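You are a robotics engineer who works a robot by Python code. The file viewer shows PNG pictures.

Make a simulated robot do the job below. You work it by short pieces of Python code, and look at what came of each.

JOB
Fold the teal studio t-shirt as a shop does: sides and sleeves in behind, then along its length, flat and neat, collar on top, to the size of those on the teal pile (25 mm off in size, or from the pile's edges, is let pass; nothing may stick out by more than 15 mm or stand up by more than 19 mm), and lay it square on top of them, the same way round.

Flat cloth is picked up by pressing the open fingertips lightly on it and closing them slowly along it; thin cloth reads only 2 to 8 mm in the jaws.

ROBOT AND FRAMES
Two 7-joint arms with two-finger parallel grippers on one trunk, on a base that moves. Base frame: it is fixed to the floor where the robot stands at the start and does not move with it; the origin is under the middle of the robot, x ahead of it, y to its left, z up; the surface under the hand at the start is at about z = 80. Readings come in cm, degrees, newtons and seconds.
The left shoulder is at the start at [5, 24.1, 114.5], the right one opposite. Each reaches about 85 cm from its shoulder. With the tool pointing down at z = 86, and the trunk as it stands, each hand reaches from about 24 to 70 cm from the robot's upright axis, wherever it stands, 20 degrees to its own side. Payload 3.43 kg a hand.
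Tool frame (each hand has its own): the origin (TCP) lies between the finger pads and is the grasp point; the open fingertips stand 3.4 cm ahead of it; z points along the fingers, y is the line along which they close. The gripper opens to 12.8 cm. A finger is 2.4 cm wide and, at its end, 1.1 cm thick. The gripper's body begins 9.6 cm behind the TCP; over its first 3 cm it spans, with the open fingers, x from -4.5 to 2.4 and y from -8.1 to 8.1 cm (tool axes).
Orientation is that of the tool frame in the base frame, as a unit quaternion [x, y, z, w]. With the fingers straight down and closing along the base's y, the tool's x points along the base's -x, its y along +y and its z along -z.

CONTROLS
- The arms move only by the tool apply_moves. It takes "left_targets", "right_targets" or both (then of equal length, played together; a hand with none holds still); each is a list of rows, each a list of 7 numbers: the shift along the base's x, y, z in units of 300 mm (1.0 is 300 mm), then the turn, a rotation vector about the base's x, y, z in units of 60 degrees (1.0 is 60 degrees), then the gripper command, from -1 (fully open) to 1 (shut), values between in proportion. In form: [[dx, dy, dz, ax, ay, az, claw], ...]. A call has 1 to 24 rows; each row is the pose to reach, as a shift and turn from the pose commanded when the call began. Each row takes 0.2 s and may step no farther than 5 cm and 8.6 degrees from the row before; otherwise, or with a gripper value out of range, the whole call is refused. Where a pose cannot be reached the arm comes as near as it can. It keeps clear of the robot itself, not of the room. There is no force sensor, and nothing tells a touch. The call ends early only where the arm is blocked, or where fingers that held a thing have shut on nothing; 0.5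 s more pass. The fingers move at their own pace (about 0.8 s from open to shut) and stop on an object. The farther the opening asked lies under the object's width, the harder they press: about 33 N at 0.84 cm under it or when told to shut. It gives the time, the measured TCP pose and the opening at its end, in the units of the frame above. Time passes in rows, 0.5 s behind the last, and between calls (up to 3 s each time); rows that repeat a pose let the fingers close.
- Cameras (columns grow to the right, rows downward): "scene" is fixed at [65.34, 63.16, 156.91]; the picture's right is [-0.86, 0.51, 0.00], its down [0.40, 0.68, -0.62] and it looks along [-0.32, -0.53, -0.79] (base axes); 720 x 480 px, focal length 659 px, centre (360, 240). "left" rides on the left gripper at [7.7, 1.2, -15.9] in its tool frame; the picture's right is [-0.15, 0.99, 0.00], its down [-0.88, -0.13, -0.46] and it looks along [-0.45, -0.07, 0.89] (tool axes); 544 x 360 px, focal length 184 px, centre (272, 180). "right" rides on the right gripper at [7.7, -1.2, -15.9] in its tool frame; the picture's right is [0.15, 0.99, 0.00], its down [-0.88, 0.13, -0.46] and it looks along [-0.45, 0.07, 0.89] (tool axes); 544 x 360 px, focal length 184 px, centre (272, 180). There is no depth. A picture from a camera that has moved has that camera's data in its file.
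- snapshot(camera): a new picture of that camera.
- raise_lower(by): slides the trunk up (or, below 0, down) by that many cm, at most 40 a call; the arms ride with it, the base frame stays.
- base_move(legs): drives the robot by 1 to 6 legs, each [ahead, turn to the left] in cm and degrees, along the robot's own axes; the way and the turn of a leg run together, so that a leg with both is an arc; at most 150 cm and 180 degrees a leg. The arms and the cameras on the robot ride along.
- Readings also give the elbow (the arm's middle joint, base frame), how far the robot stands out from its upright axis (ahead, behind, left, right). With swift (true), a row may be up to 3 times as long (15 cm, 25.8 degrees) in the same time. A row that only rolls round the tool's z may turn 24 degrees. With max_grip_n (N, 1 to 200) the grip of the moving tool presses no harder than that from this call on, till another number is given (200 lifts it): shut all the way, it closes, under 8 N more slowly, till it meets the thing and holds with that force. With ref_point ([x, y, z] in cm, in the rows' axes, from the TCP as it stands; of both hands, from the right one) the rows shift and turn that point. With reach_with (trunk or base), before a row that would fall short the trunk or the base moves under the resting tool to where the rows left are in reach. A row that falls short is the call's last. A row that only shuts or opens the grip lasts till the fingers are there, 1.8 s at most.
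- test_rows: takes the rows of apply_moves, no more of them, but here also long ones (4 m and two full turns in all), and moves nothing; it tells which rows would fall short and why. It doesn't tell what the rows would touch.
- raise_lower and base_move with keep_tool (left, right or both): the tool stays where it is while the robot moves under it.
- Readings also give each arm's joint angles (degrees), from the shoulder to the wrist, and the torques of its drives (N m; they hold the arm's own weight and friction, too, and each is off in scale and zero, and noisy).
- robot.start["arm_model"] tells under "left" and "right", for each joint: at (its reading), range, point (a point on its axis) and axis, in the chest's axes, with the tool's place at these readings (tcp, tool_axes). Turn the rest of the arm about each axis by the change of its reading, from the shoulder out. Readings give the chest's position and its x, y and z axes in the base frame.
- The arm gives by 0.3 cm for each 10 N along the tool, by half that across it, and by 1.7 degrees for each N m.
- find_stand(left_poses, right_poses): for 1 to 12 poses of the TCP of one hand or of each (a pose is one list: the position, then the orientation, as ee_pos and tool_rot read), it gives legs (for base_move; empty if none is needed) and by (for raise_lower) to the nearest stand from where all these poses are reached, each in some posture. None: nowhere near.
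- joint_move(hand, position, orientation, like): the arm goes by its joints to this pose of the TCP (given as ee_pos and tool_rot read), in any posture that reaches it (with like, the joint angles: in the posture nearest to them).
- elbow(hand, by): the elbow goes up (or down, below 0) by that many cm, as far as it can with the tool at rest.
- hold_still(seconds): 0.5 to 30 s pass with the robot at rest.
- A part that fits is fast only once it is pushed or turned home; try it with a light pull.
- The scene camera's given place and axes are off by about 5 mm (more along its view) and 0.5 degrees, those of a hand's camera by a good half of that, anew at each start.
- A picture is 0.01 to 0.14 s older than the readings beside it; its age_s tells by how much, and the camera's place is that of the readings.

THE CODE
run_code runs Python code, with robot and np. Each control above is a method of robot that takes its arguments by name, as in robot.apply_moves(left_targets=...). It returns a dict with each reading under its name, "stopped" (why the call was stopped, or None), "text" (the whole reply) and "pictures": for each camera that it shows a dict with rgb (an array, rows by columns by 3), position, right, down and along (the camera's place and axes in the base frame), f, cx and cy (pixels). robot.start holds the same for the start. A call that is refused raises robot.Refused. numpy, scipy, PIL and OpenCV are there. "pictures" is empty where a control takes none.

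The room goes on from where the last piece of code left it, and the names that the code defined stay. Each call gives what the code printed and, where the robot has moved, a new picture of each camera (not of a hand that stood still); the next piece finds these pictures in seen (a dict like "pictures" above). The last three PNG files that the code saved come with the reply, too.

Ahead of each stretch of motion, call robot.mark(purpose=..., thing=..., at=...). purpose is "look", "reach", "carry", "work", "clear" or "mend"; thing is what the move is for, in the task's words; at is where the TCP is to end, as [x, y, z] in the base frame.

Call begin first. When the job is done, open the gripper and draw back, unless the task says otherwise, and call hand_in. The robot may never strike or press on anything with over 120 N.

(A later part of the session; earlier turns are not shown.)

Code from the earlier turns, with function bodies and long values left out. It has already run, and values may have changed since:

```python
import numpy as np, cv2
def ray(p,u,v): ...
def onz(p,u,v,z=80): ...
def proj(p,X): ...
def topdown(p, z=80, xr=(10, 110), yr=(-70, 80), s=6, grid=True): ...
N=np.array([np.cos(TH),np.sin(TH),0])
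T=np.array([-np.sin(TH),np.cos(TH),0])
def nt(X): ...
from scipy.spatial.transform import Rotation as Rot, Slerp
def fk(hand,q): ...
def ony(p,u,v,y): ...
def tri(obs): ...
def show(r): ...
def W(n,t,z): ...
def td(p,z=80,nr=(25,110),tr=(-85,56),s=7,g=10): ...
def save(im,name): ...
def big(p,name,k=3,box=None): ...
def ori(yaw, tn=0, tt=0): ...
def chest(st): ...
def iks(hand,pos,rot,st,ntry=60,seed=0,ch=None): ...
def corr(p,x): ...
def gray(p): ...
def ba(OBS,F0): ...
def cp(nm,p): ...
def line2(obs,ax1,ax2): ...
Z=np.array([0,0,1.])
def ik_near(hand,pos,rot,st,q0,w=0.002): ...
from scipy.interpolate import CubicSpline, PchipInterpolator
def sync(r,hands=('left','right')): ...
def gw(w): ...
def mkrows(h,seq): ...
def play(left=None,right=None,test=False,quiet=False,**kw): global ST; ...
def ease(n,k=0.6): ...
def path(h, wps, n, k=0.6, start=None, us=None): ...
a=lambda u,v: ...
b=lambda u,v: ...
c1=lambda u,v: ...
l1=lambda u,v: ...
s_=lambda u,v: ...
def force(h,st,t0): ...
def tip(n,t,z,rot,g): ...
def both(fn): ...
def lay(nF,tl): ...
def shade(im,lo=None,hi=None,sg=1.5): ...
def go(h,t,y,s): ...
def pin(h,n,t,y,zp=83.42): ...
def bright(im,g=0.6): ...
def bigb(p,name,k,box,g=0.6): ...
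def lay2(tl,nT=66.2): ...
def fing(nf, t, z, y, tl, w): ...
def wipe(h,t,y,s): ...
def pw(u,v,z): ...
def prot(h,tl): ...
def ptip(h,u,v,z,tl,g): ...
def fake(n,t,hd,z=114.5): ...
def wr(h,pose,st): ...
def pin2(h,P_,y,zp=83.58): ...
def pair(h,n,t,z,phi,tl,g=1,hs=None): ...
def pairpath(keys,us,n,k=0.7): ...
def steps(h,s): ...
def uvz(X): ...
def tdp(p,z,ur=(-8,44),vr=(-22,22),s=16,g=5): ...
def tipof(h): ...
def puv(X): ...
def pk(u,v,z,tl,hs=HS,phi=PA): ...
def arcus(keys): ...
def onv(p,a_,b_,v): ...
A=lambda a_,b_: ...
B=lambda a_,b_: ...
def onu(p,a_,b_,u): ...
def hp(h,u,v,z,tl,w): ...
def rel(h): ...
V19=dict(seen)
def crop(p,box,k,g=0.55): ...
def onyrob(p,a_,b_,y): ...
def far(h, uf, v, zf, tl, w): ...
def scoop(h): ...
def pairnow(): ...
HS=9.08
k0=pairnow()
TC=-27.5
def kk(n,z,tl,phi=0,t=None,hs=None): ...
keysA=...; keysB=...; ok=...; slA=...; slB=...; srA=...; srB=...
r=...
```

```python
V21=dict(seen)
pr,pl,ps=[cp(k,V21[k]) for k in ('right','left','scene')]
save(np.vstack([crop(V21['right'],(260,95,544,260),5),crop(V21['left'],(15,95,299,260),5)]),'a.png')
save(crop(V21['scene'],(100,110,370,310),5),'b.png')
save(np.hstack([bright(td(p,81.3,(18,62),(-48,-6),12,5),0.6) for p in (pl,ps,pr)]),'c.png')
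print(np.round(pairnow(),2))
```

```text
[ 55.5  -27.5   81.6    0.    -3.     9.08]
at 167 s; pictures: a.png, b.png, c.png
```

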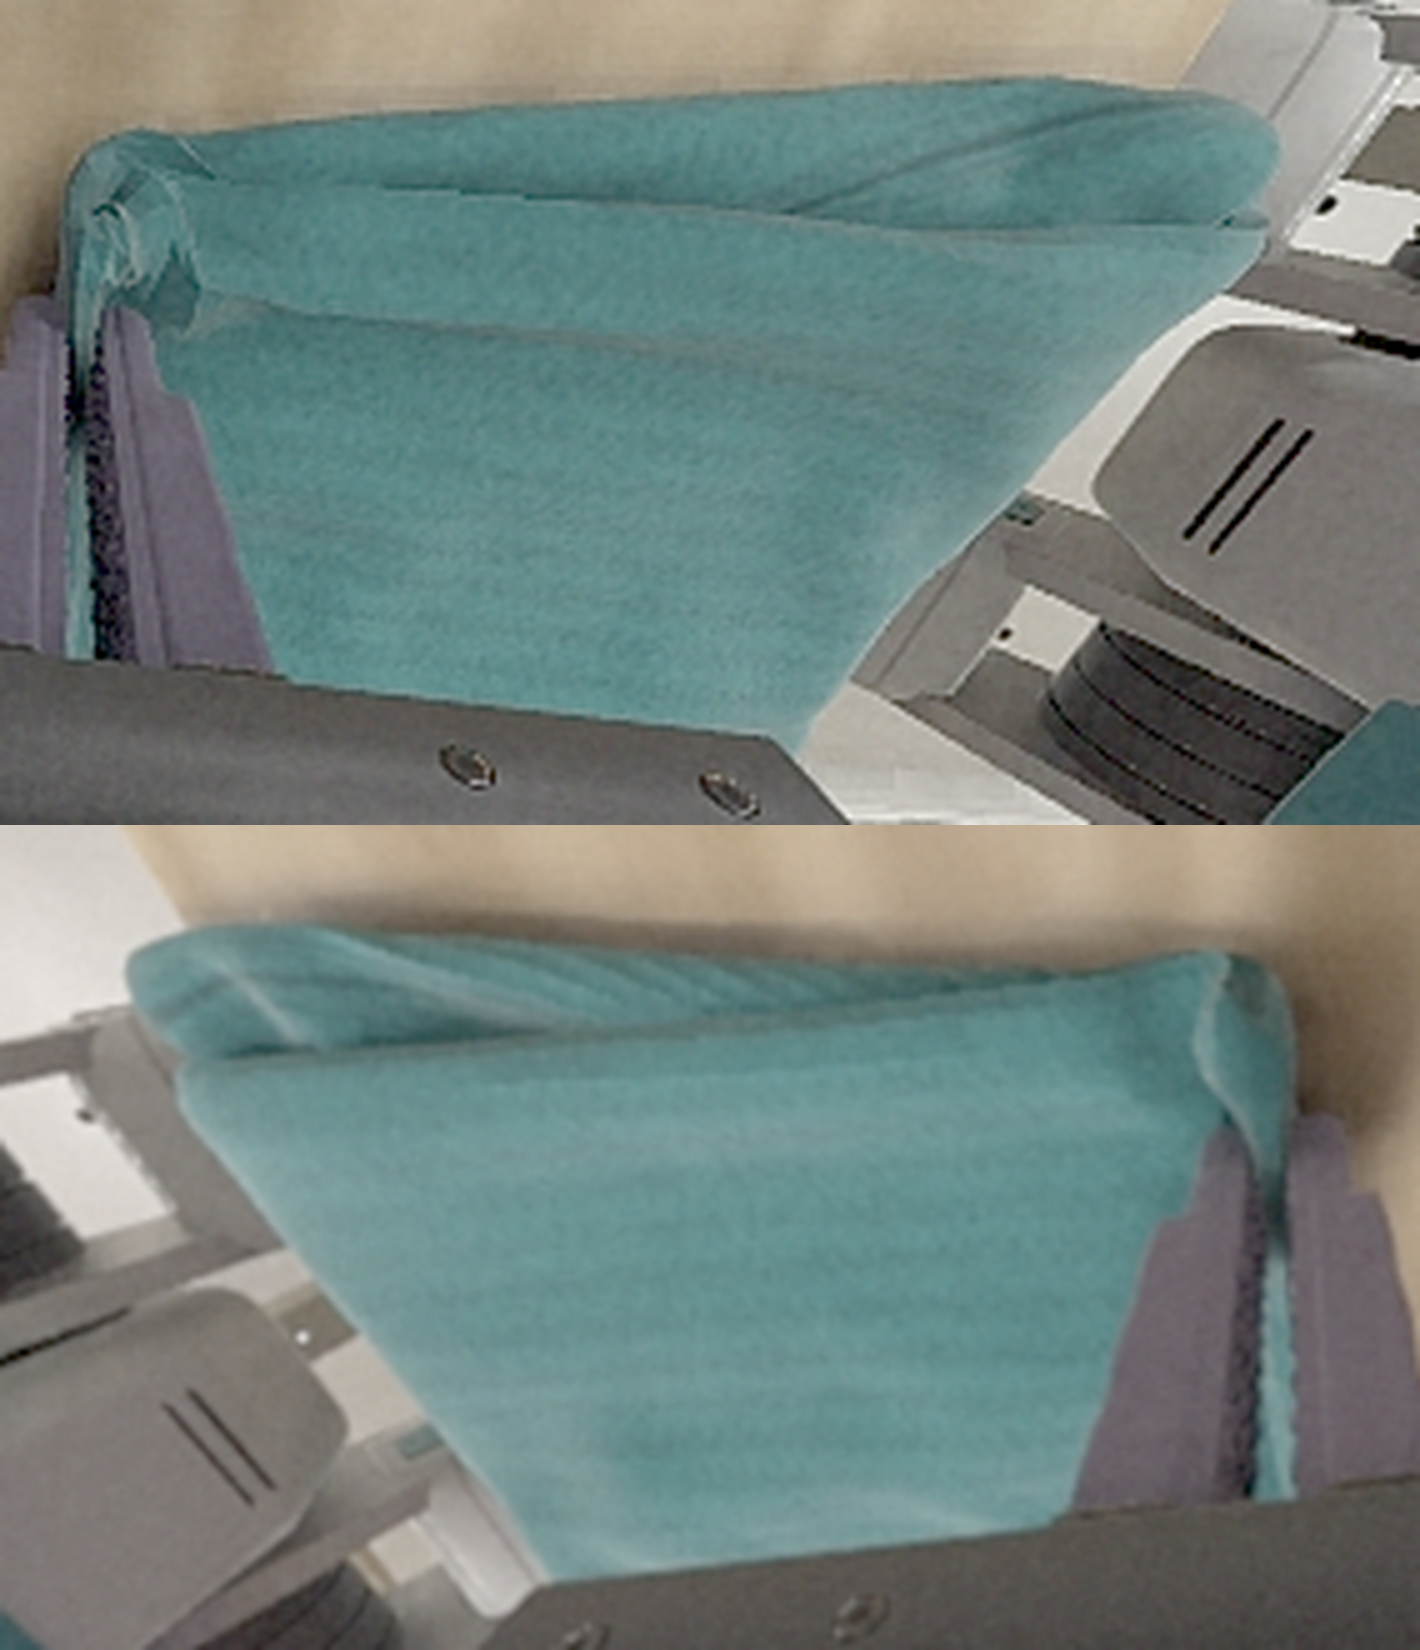

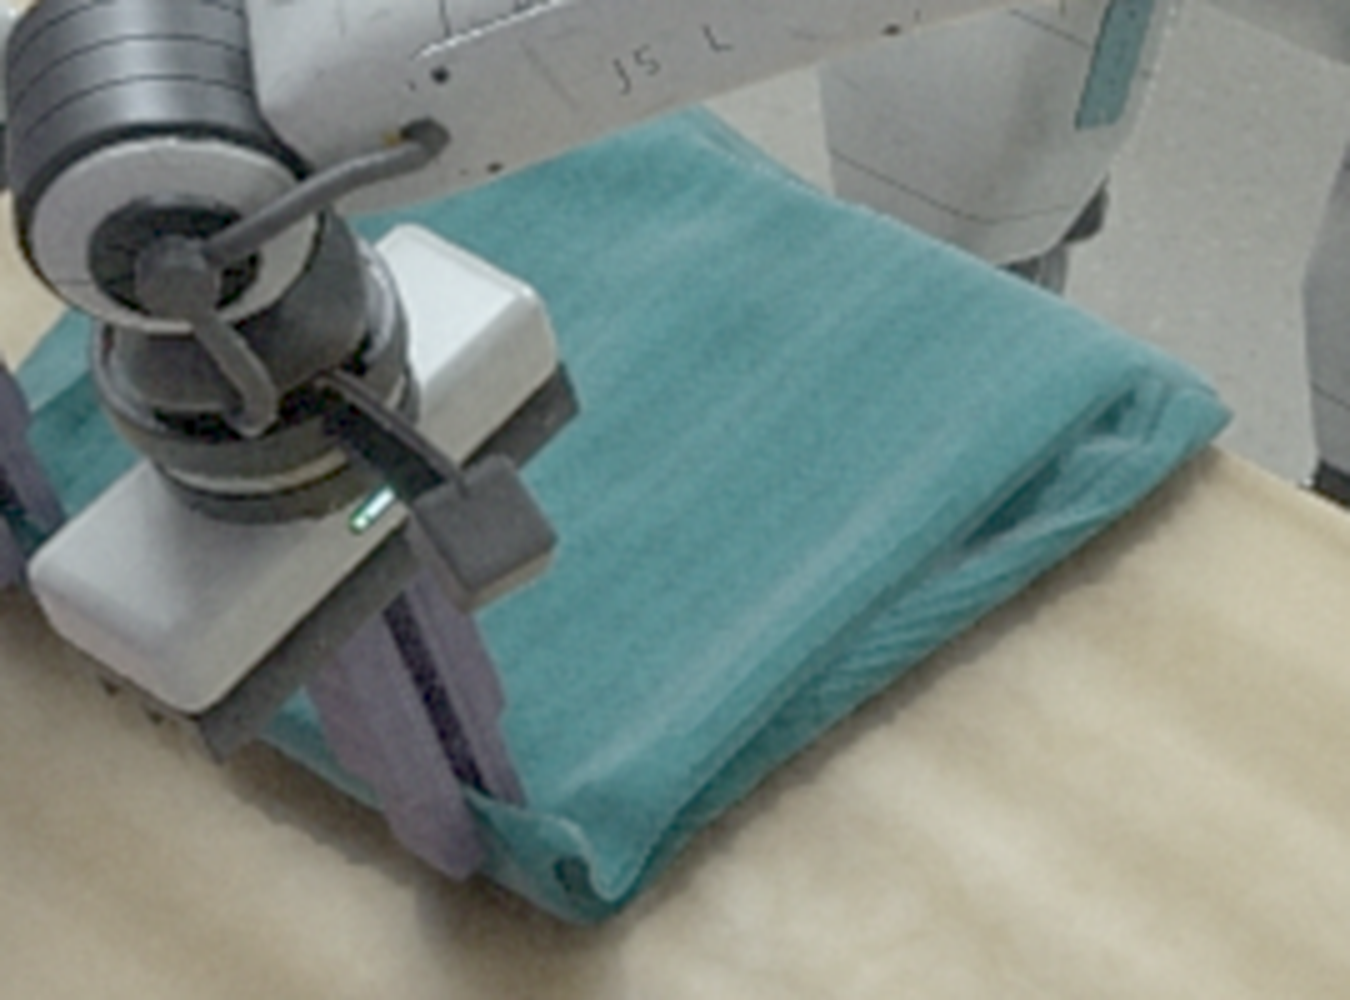

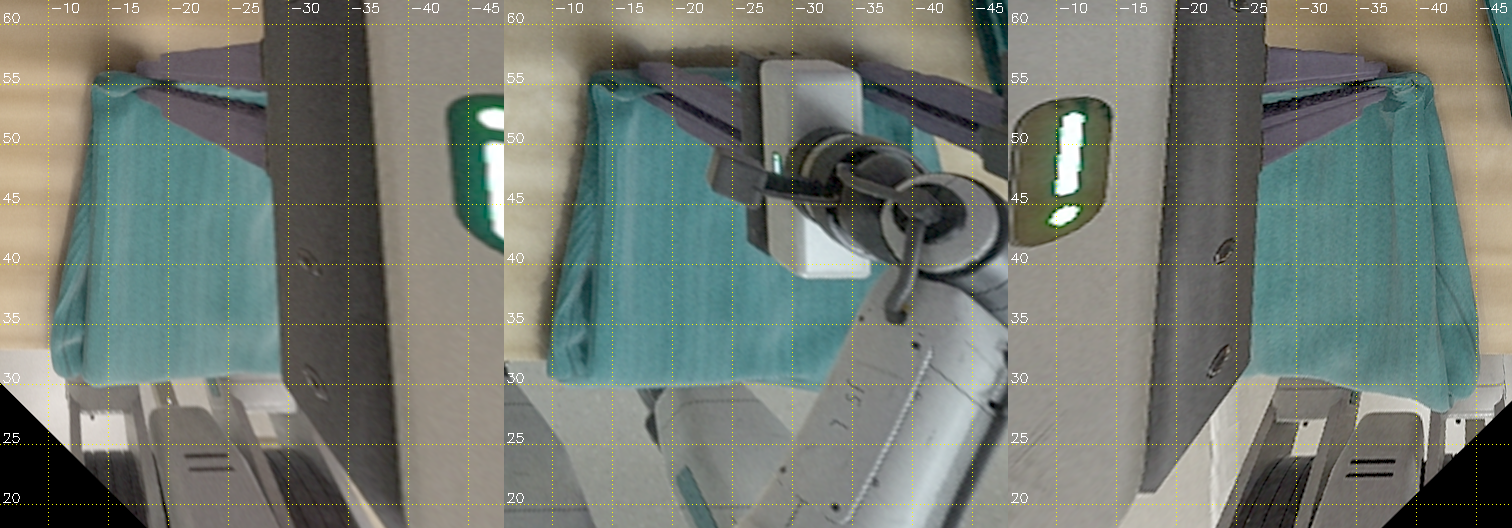

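```python
def pair(h,n,t,z,phi,tl,g=1,hs=None,sp=0):
    hs=HS if hs is None else hs
    u=np.cos(np.radians(phi))*N+np.sin(np.radians(phi))*T; v=np.cross(Z,u); s=1 if h=='left' else -1
    rot=Rot.from_rotvec(-v*np.radians(tl))*Rot.from_rotvec(-u*np.radians(sp*s))*ori(phi-90*s)
    return (W(n,t,z)+s*hs*v-3.4*rot.as_matrix()[:,2],rot,g)
print(pair('left',0,0,0,0,0,sp=12)[1].as_matrix()[:,2]@T)
def rel2(h):
    sq=[pair(h,55.9,TC,81.8,0,-3,gw(2.2)),pair(h,56.6,TC,82.3,0,-2,gw(3.8)),pair(h,57.2,TC,83.4,0,0,gw(5.2))]
    return sq+path(h,[pair(h,57,TC,88,0,3,gw(7)),pair(h,50,TC,94,0,14,gw(8),9.6,4),pair(h,42,TC,96,0,28,gw(8),10,8)],12,k=0.5,start=sq[-1])
sl,sr=rel2('left'),rel2('right')
robot.mark(purpose='mend',thing='teal studio t-shirt: let go to re-grip its open end',at=sr[-1][0].tolist())
if 'every row' in play(sl,sr,test=True): r=play(sl,sr)
for tl in (60,70,78):
    ps_=[pair(h,30.3,TC,80.5,0,tl,1,10,12) for h in ('left','right')]
    print(tl,robot.find_stand(left_poses=[[*ps_[0][0],*ps_[0][1].as_quat()]],right_poses=[[*ps_[1][0],*ps_[1][1].as_quat()]])['text'])
```

```text
-0.20791169081775943
every row is in reach
left err 0.07 0.1
right err 0.06 0.1
stopped None
t 170.2
robot x, y, heading [11.28, -29.02, 25.7]
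stands out [49.0, 28.0, 53.0, 46.0]
chest position [11.53, -29.17, 114.59]
left nt [ 40.4 -17.1  99. ] w 8.04 elbow [ 22.6  15.3 123. ] q [113.9, 49.0, -104.1, 133.4, 76.8, -71.0, -5.0]
right nt [ 40.4 -38.   99. ] w 7.98 elbow [ 28.5 -71.  124.8] q [113.5, 34.7, -102.5, 129.3, 76.5, -73.1, 7.0]
60 legs: [[-15.0, 0.0]]
by: 0.0
70 legs: [[-15.0, 0.0]]
by: 0.0
78 legs: [[-15.0, 0.0]]
by: 0.0
at 170 s; pictures: scene, right, left
```

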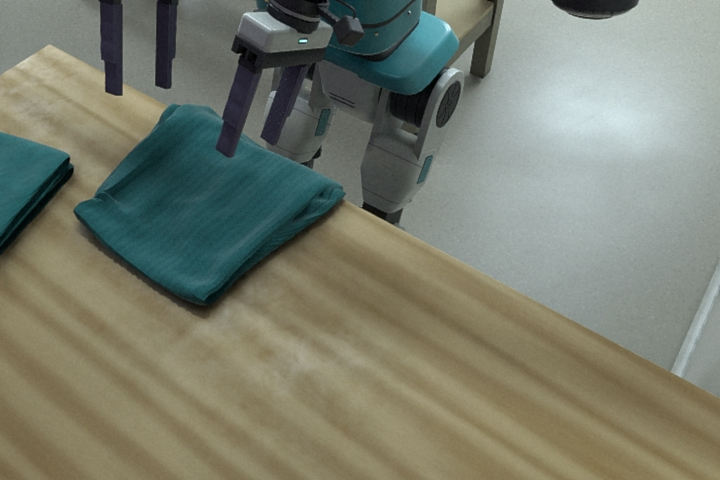

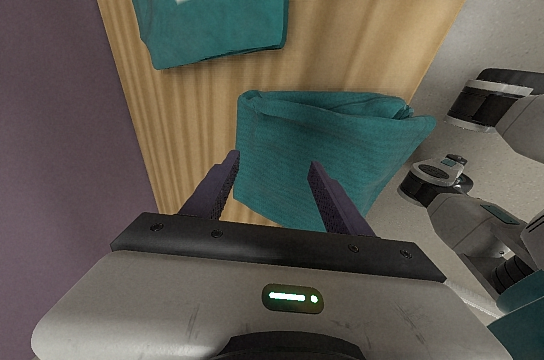

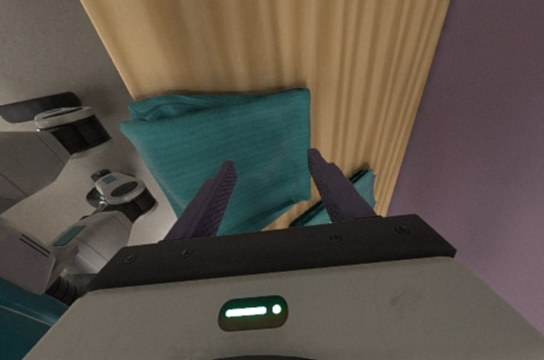

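```python
V22=dict(seen)
print('bench leg',nt(onz(cp('scene',V22['scene']),484,77,0)),nt(onz(cp('scene',V19['scene']),413,156,0)))
robot.mark(purpose='mend',thing='teal studio t-shirt: grip its open end at the shoulders',at=pair('right',30.3,TC,80.5,0,76,1,10,12)[0].tolist())
r=robot.base_move(legs=[[-15,0]]); ST=r; sync(r); show(r)
sl,sr=[path(h,[pair(h,25.5,TC,89,0,48,gw(8),10,10),pair(h,25.5,TC,81.5,0,70,gw(8),10,12)],14,k=0.7) for h in ('left','right')]
fin=[[pair(h,30.2,TC,80.3,0,76,gw(8),10,12)] for h in ('left','right')]
if 'every row' in play(sl+fin[0],sr+fin[1],test=True): r=play(sl,sr)
```

```text
bench leg [-105.  -43.    0.] [-54.6 -43.2   0. ]
stopped None
t 171.4
robot x, y, heading [-2.71, -35.61, 26.0]
stands out [48.0, 28.0, 53.0, 46.0]
chest position [-2.35, -35.87, 114.59]
left nt [ 25.  -17.3  99.1] w 8.04 elbow [  7.4  15.1 123. ] q [113.9, 49.0, -104.1, 133.3, 76.8, -71.0, -5.1]
right nt [ 25.  -38.2  99.1] w 7.98 elbow [ 13.2 -71.2 124.8] q [113.5, 34.7, -102.5, 129.3, 76.3, -73.1, 7.1]
left hand would fall short: row 5, 6, 7, 8, 9, 10, 11, 12, 13, 14, 15 (row 5: joint 4 at its end (1 is at the shoulder); short by 0.8 cm and 2.0 degrees; another posture of the arm reaches the last pose; with reach_with the robot looks for a place from which the rows are in reach)
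at 171 s; pictures: scene, right, left
```

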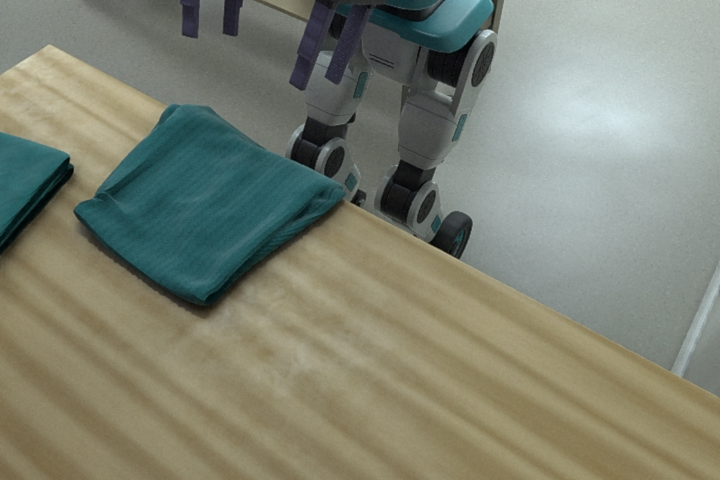

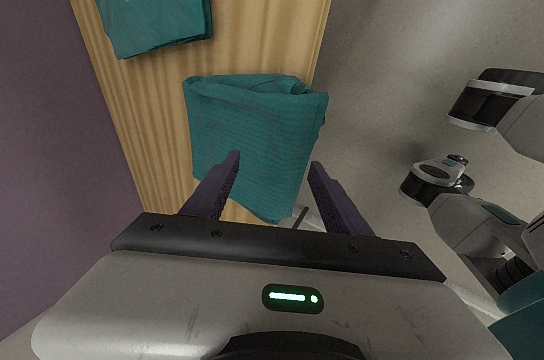

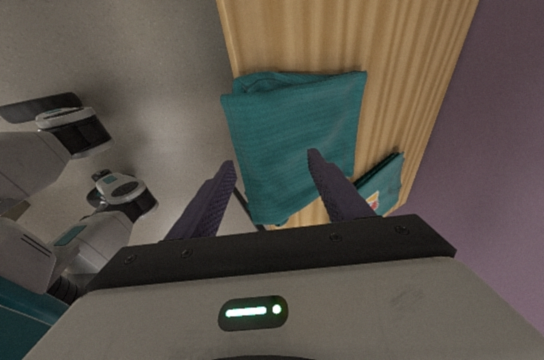

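```python
V23=dict(seen)
pr,pl,ps=[cp(k,V23[k]) for k in ('right','left','scene')]
save(np.hstack([crop(V23['right'],(230,60,350,235),6),crop(V23['left'],(200,60,320,235),6)]),'a.png')
save(np.hstack([bright(td(p,79.8,(20,45),(-50,-5),16,5),0.6) for p in (pl,pr)]),'b.png')
print(nt(pl['position']),nt(pr['position']))
for mid in ((25.5,86,32),(26,84,40)):
  for tl in (76,68,60):
    sl,sr=[path(h,[pair(h,mid[0],TC,mid[1],0,mid[2],gw(8),10,10),pair(h,25.5,TC,80.5,0,tl-8,gw(8),10,12)],14,k=0.7) for h in ('left','right')]
    fin=[[pair(h,30.2,TC,80.3,0,tl,gw(8),10,12)] for h in ('left','right')]
    print(mid,tl,end=' '); play(sl+fin[0],sr+fin[1],test=True)
```

```text
[ 19.4  -7.6 112.4] [ 19.2 -48.2 112.8]
(25.5, 86, 32) 76 every row is in reach
(25.5, 86, 32) 68 every row is in reach
(25.5, 86, 32) 60 every row is in reach
(26, 84, 40) 76 every row is in reach
(26, 84, 40) 68 every row is in reach
(26, 84, 40) 60 every row is in reach
at 171 s; pictures: scene, a.png, b.png
```

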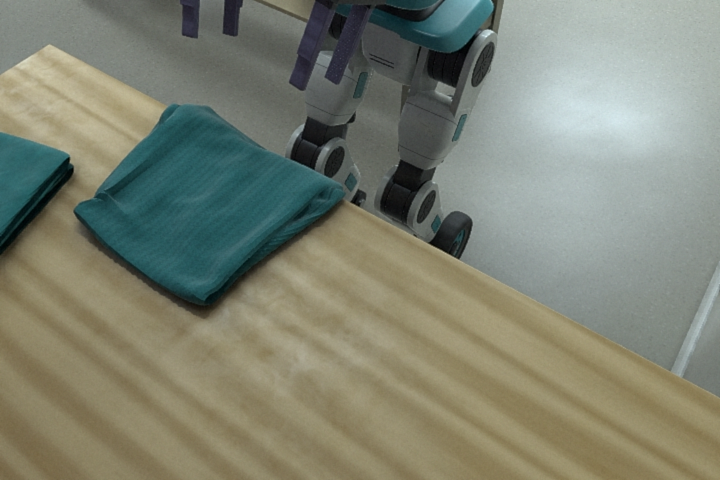

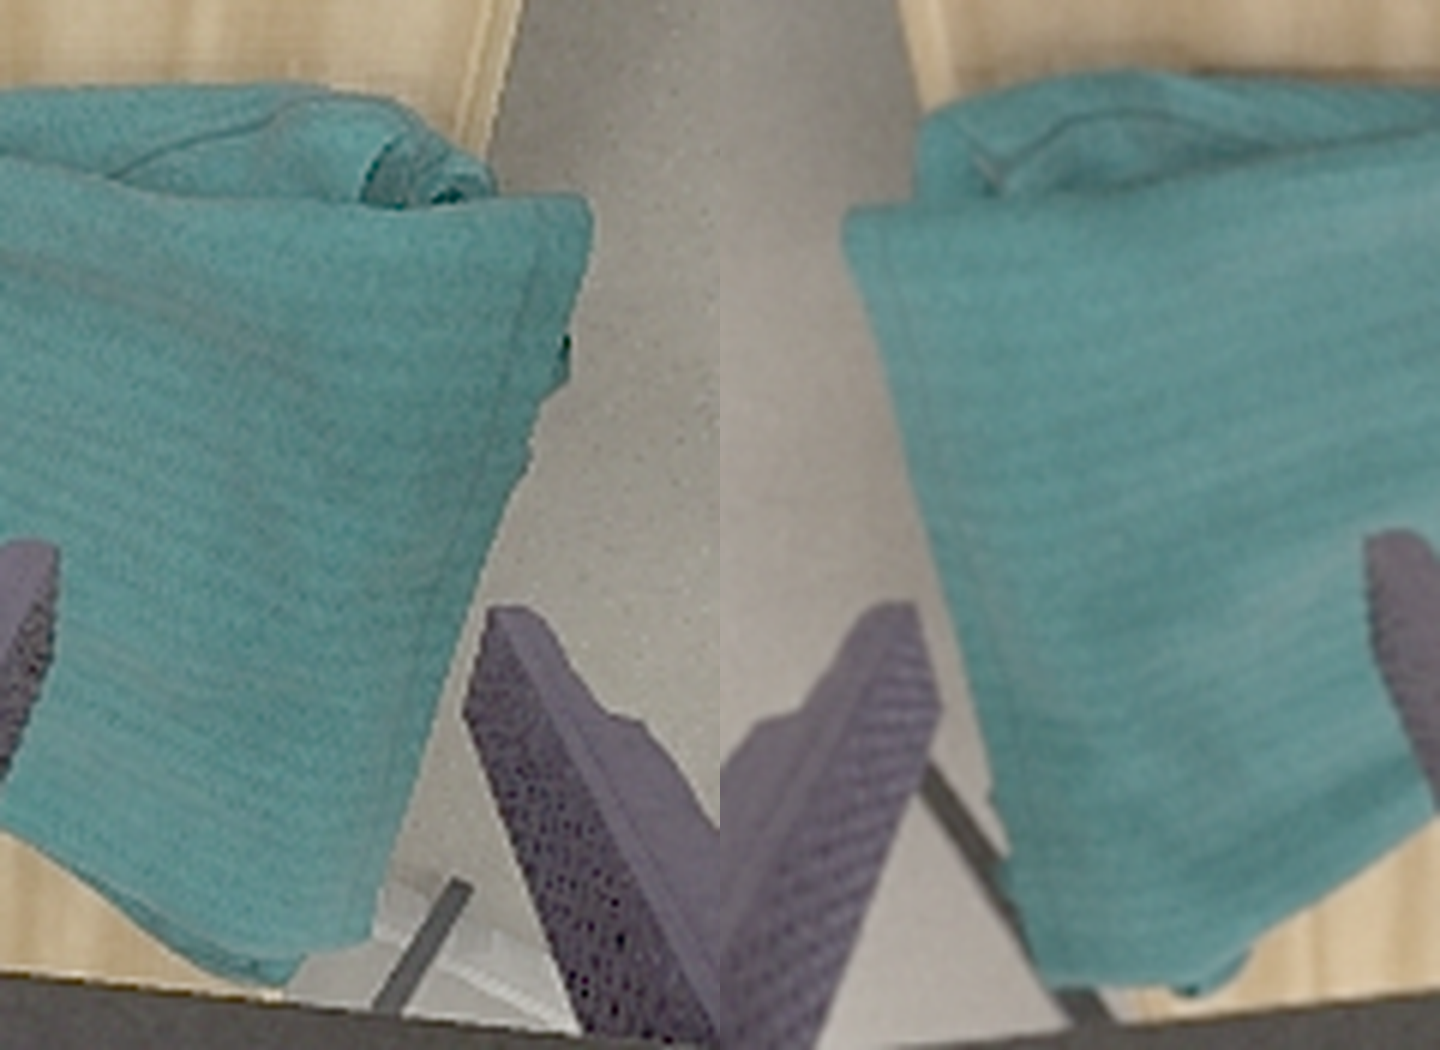

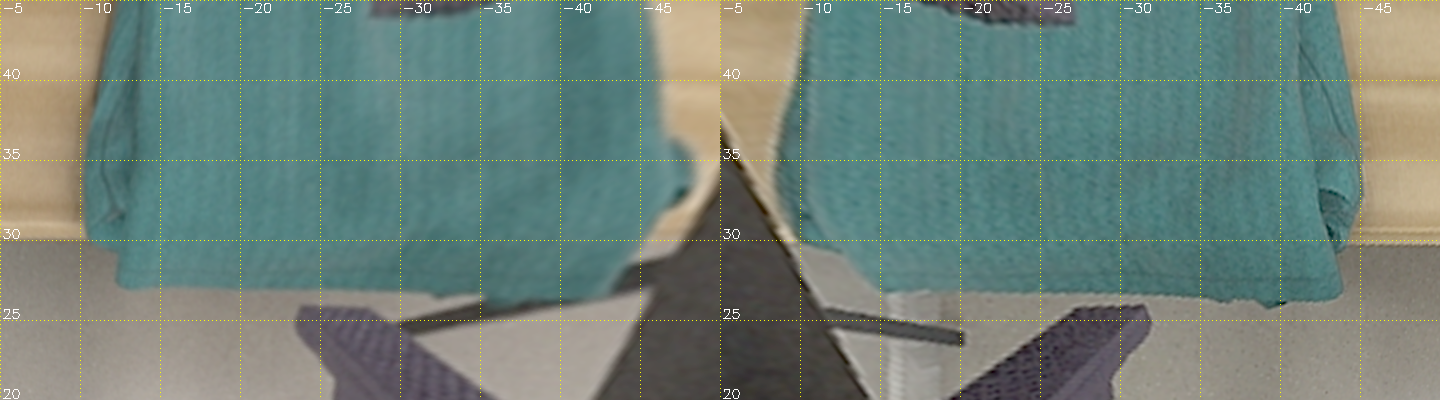

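```python
for nm,ob in dict(hemL=[(pl,200+125/6,60+215/6),(pr,230+372/6,60+938/6)],hemR=[(pr,230+590/6,60+205/6),(pl,200+310/6,60+980/6)]).items():
    X,e=tri(ob); print(nm,nt(X),np.round(e,1).tolist())
sl,sr=[path(h,[pair(h,25,TC,85.5,0,36,gw(8),10,10),pair(h,24.5,TC,79.8,0,68,gw(8),9.7,12)],15,k=0.7) for h in ('left','right')]
fin=[[pair(h,30.2,TC,80,0,76,gw(8),9.7,12)] for h in ('left','right')]
print(steps('left',sl))
if 'every row' in play(sl+fin[0],sr+fin[1],test=True): r=play(sl,sr)
```

```text
hemL [ 27.4 -12.8  77.4] [[-2.4, 0.6], [-1.5, -0.5]]
hemR [ 26.5 -43.5  78.6] [[1.6, 0.4], [1.0, -0.3]]
(np.float64(2.12), np.float64(5.0))
every row is in reach
left err 0.22 0.4
right err 0.21 1.4
stopped None
t 174.8
robot x, y, heading [-2.68, -35.6, 26.0]
stands out [44.0, 28.0, 53.0, 42.0]
chest position [-2.15, -35.77, 114.66]
left nt [ 21.6 -17.1  80.9] w 8.04 elbow [  5.8  14.6 102.3] q [59.2, 47.2, -126.0, 132.2, -38.7, -82.8, 25.3]
right nt [ 21.6 -37.9  81. ] w 7.98 elbow [ 15.4 -65.7 102.9] q [68.9, 22.5, -133.7, 128.6, -21.2, -100.7, 34.6]
at 175 s; pictures: scene, right, left
```

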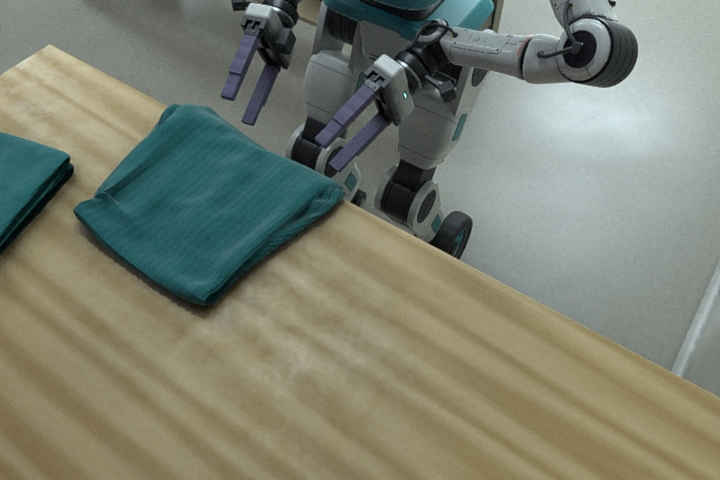

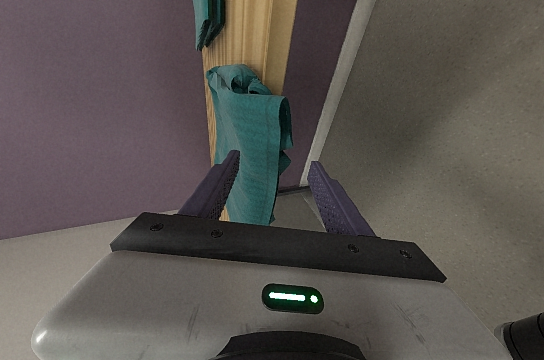

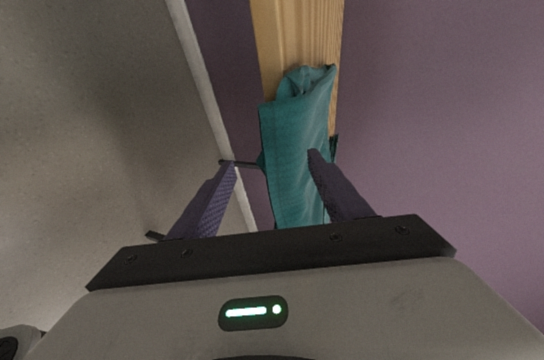

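```python
V24=dict(seen)
pr,pl,ps=[cp(k,V24[k]) for k in ('right','left','scene')]
def rot90(im,k): return np.ascontiguousarray(np.rot90(im,k))
save(np.hstack([crop(V24['right'],(190,50,330,235),6),crop(V24['left'],(220,50,360,235),6)]),'a.png')
print(nt(pl['position']),nt(pr['position']))
def front(p,n,tr=(-50,-5),zr=(68,88),s=24):
    zs=np.arange(zr[1],zr[0],-1/s); ts=np.arange(tr[1],tr[0],-1/s); TT,ZZ=np.meshgrid(ts,zs)
    uv,a=proj(p,n*N+TT[...,None]*T+ZZ[...,None]*Z); uv[a<=0]=-10
    im=bright(cv2.remap(np.ascontiguousarray(p['rgb']),uv[...,0].astype(np.float32),uv[...,1].astype(np.float32),cv2.INTER_CUBIC),0.55)
    for z in range(zr[0],zr[1]+1,2): r_=int((zr[1]-z)*s); im[r_:r_+1,::5]=(255,255,0); cv2.putText(im,str(z),(2,r_-2),0,0.45,(255,255,255),1)
    for t in range(tr[0],tr[1]+1,5): c_=int((tr[1]-t)*s); im[::5,c_:c_+1]=(255,255,0); cv2.putText(im,str(t),(c_+2,12),0,0.45,(255,255,255),1)
    return im
save(np.vstack([front(pl,27.7),front(pr,27.7)]),'b.png')
```

```text
[ 9.5 -6.4 87.3] [  9.1 -48.9  87.8]
at 175 s; pictures: a.png, b.png
```

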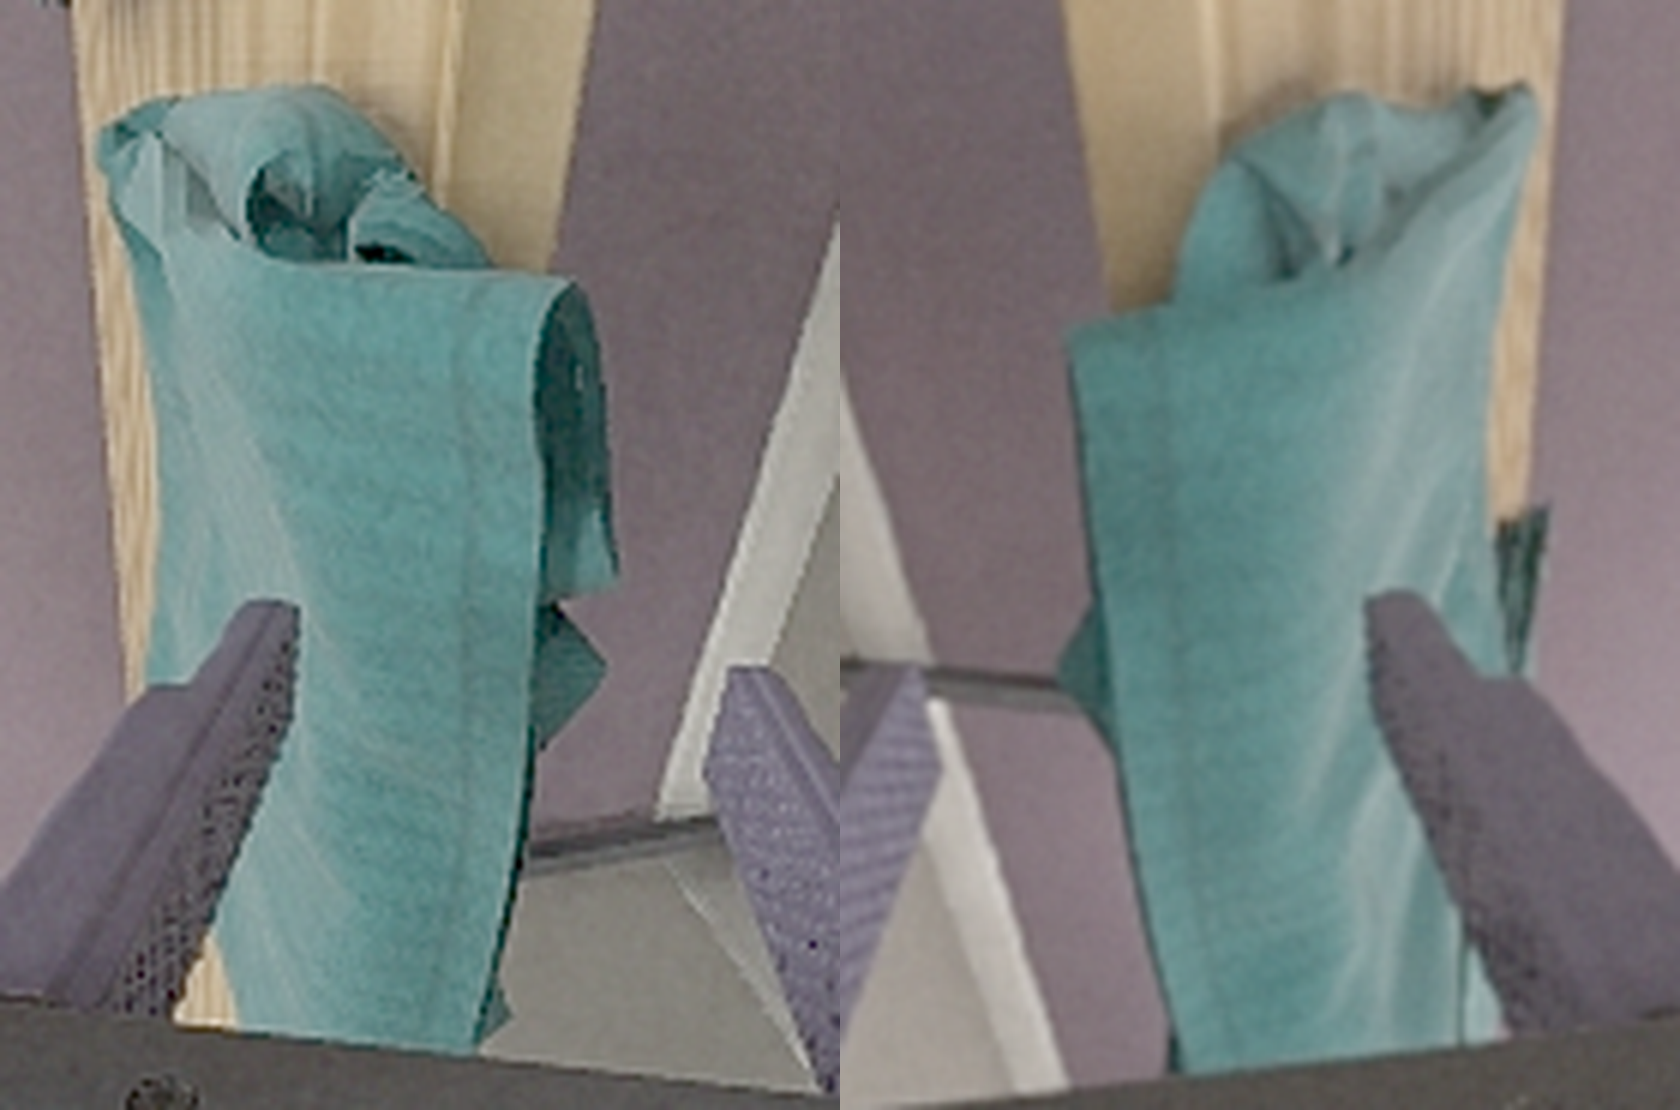

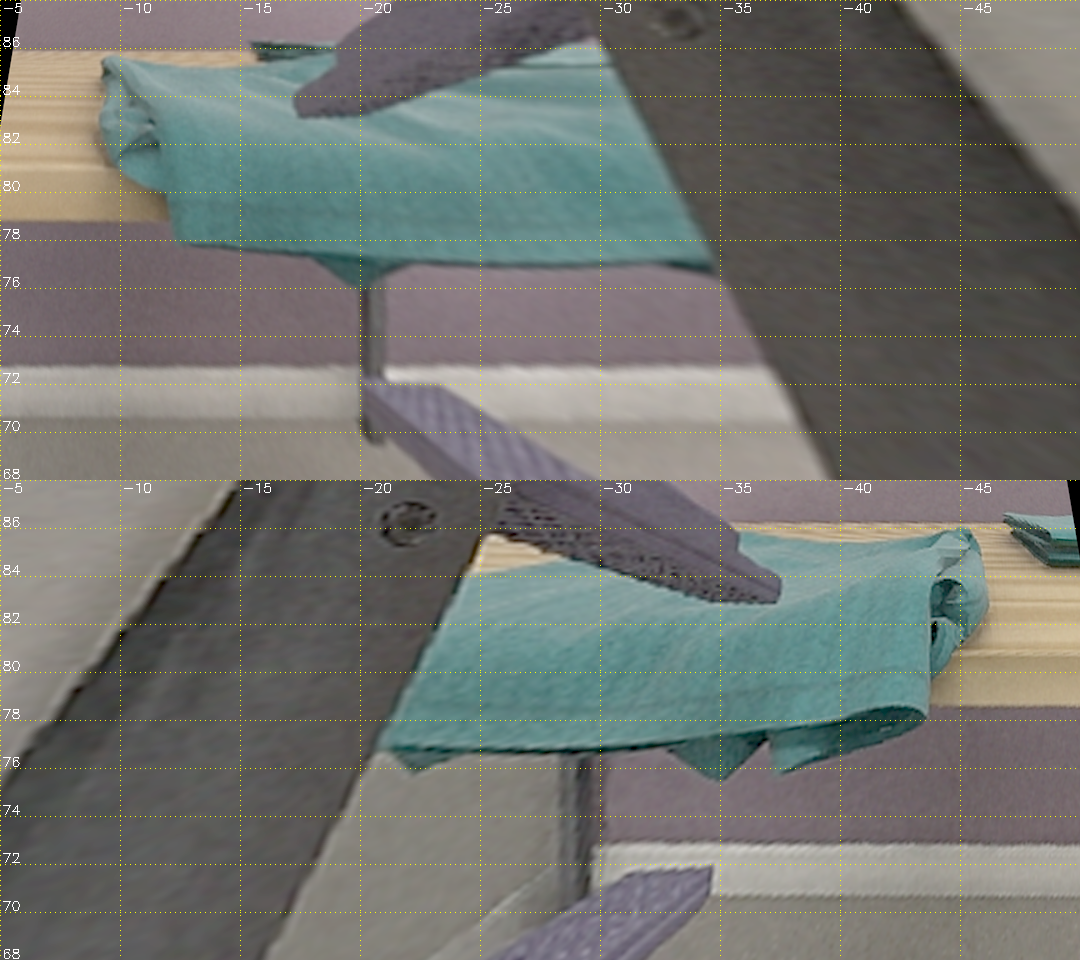

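```python
TC=-27.7; HS=7.6
def grab(h):
    sq=path(h,[pair(h,26,TC,78.9,0,74,gw(9.6),7.8,12),pair(h,30.6,TC,79.2,0,78,gw(9.6),HS,12)],9,k=0.7,us=[0,0.45,1])
    sq+=[pair(h,29.6+w/2*0.21,TC,z,0,78,gw(w),HS,12) for w,z in ((8.6,79.3),(7.4,79.5),(6.2,79.8),(5,80.1),(3.8,80.3),(2.6,80.4),(1.6,80.4))]
    return sq+[pair(h,29.7,TC,80.4,0,78,1,HS,12)]*2
sl,sr=grab('left'),grab('right')
robot.mark(purpose='mend',thing='teal studio t-shirt: grip collar and hem together',at=sr[-1][0].tolist())
if 'every row' in play(sl,sr,test=True): r=play(sl,sr)
```

```text
every row is in reach
left err 0.23 0.2
right err 0.24 1.2
stopped None
t 183.5
robot x, y, heading [-2.68, -35.6, 26.0]
stands out [48.0, 28.0, 50.0, 43.0]
chest position [-2.16, -35.77, 114.6]
left nt [ 26.7 -19.4  81. ] w 0.88 elbow [  7.8  11.5 100.3] q [57.6, 39.7, -122.6, 120.0, -44.4, -83.7, 27.9]
right nt [ 26.7 -36.   81.1] w 0.8 elbow [ 12.5 -67.   98.7] q [58.4, 25.6, -121.7, 116.5, -34.5, -92.7, 25.1]
at 184 s; pictures: scene, right, left
```

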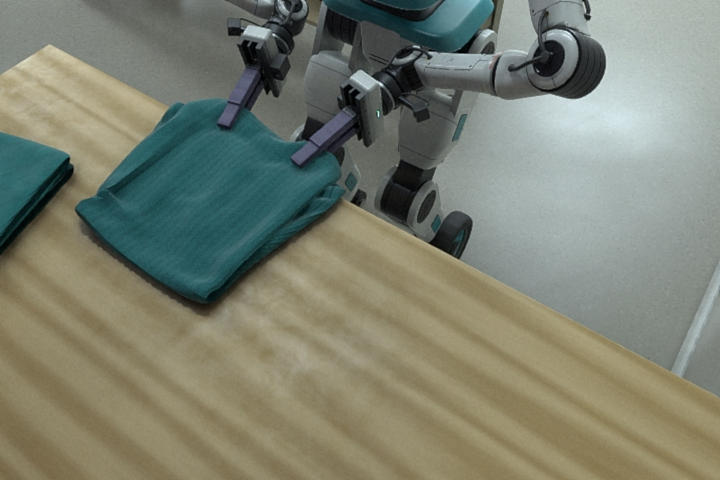

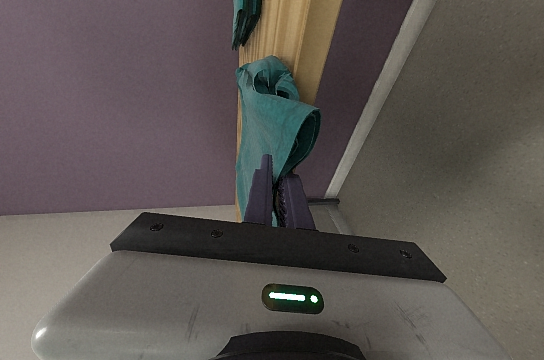

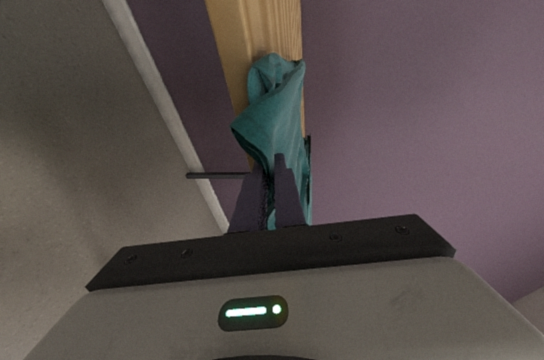

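```python
V25=dict(seen)
save(np.hstack([crop(V25['right'],(220,45,335,235),6,0.5),crop(V25['left'],(215,45,330,235),6,0.5)]),'a.png')
def pairpath(keys,us,n,k=0.7,sp=0):
    f=PchipInterpolator(us,np.array(keys,float)); K=f(np.clip(ease(n,k),0,1))
    return [[pair(h,*kk_[:5],hs=kk_[5],sp=sp) for kk_ in K] for h in ('left','right')]
HS=7.6
k0=kk(29.7,80.4,78)
keys=[k0,kk(31,84,70,hs=7.65),kk(37,94,50,hs=7.7),kk(42,105,34,hs=7.7),kk(44,116.5,24,hs=7.7)]
sl,sr=pairpath(keys,arcus(keys),22,0.7,sp=12); print(steps('left',sl)); play(sl,sr,test=True)
```

```text
(np.float64(2.72), np.float64(3.8))
every row is in reach
at 184 s; pictures: scene, a.png
```

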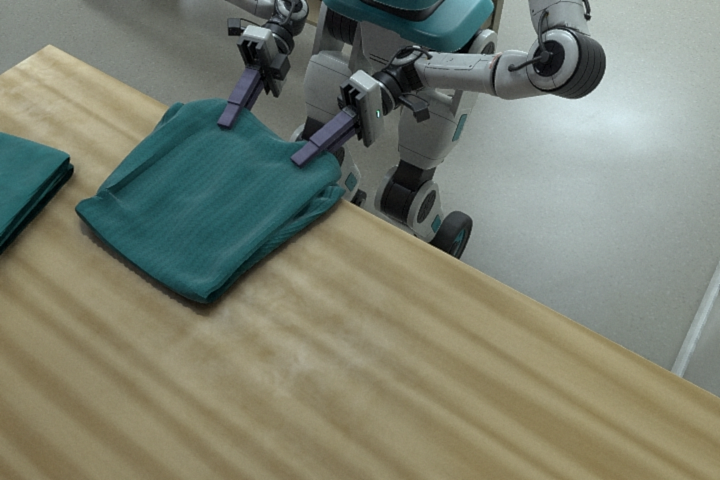

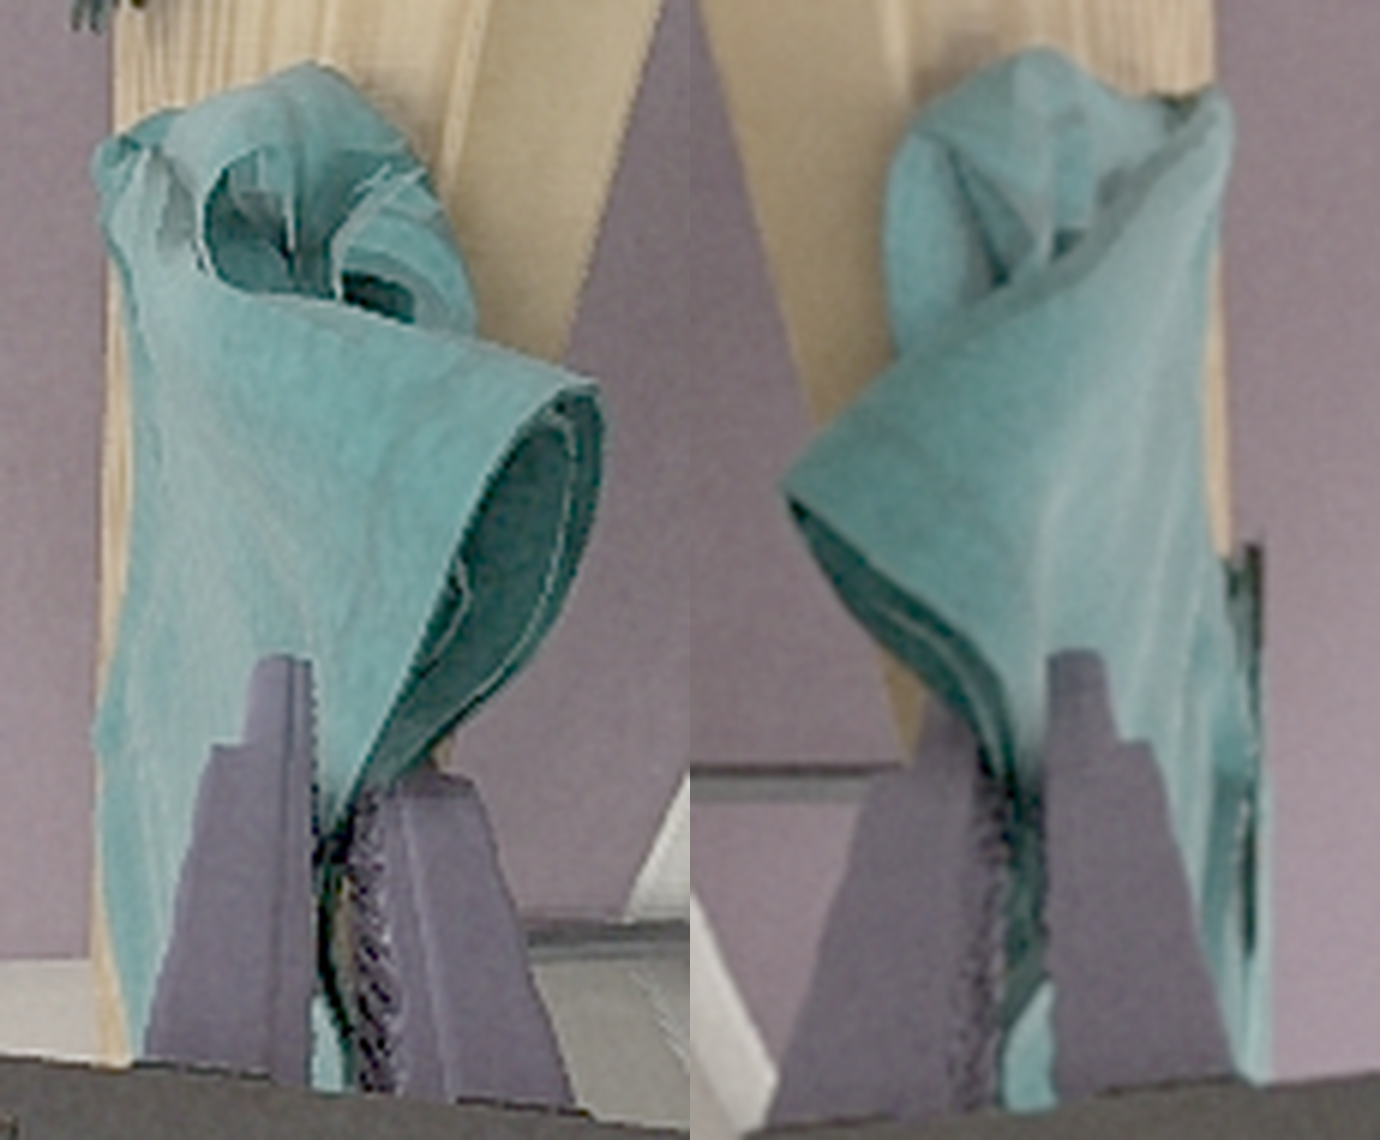

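```python
robot.mark(purpose='mend',thing='teal studio t-shirt: hang it collar up so the sleeves settle in',at=sr[-1][0].tolist())
r=play(sl,sr); HS=7.7
```

```text
left err 0.19 0.1
right err 0.22 1.2
stopped None
t 188.3
robot x, y, heading [-2.68, -35.6, 26.0]
stands out [63.0, 28.0, 42.0, 37.0]
chest position [-2.14, -35.78, 114.57]
left nt [ 42.8 -19.4 119.4] w 0.84 elbow [ 13.1   4.1 128.3] q [117.9, 24.4, -86.9, 67.2, 100.6, -87.4, -47.8]
right nt [ 42.9 -36.2 119.6] w 0.5 elbow [ 16.7 -61.1 126.3] q [111.5, 14.5, -73.7, 61.6, 89.2, -94.7, -42.1]
at 188 s; pictures: scene, right, left
```

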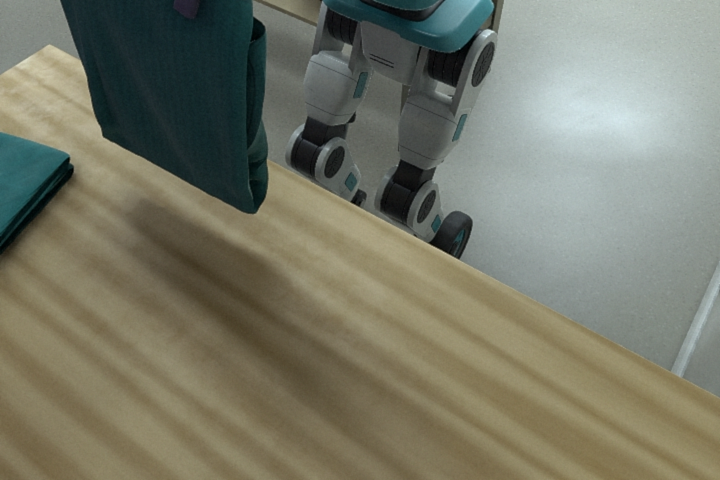

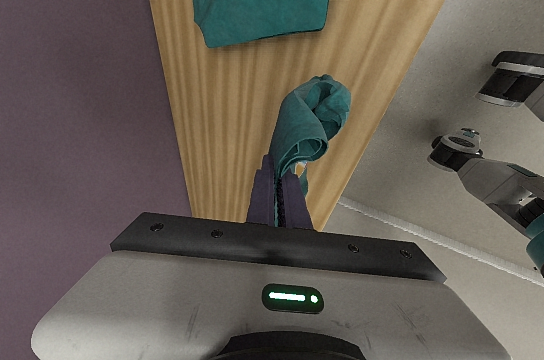

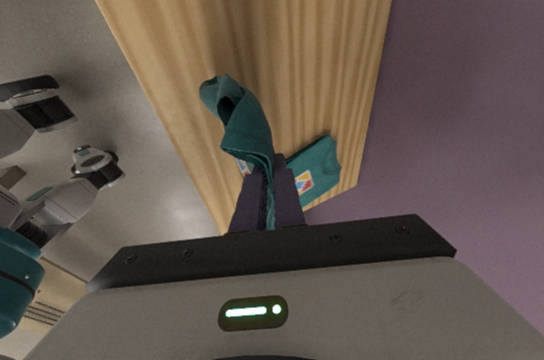

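```python
V26=dict(seen)
pr,pl,ps=[cp(k,V26[k]) for k in ('right','left','scene')]
save(np.hstack([crop(V26['right'],(245,60,365,235),7,0.5),crop(V26['left'],(185,60,305,235),7,0.5)]),'a.png')
save(crop(V26['scene'],(40,0,300,230),5,0.45),'b.png')
print(nt(pl['position']),nt(pr['position']))
def onn(p,a_,b_,n):
    o,d=ray(p,a_,b_); return nt(o+d*((n-o@N)/(d@N)))
for uv in ((103,137),(253,213),(62,0),(252,0),(265,25),(268,180)): print(uv,onn(ps,*uv,45),onn(ps,*uv,42))
```

```text
[ 38.4  -8.7 132.5] [ 38.6 -47.1 133.1]
(103, 137) [ 45.  -46.5  84.3] [ 42.  -52.2  78.9]
(253, 213) [ 45.  -15.4  86.6] [ 42.  -18.7  81.4]
(62, 0) [ 45.  -42.9 109.7] [ 42.  -48.2 106.2]
(252, 0) [ 45.   -9.9 121.5] [ 42.  -12.8 118.9]
(265, 25) [ 45.   -8.6 119.3] [ 42.  -11.4 116.5]
(268, 180) [ 45.  -11.4  95.7] [ 42.  -14.5  91.2]
at 188 s; pictures: a.png, b.png
```

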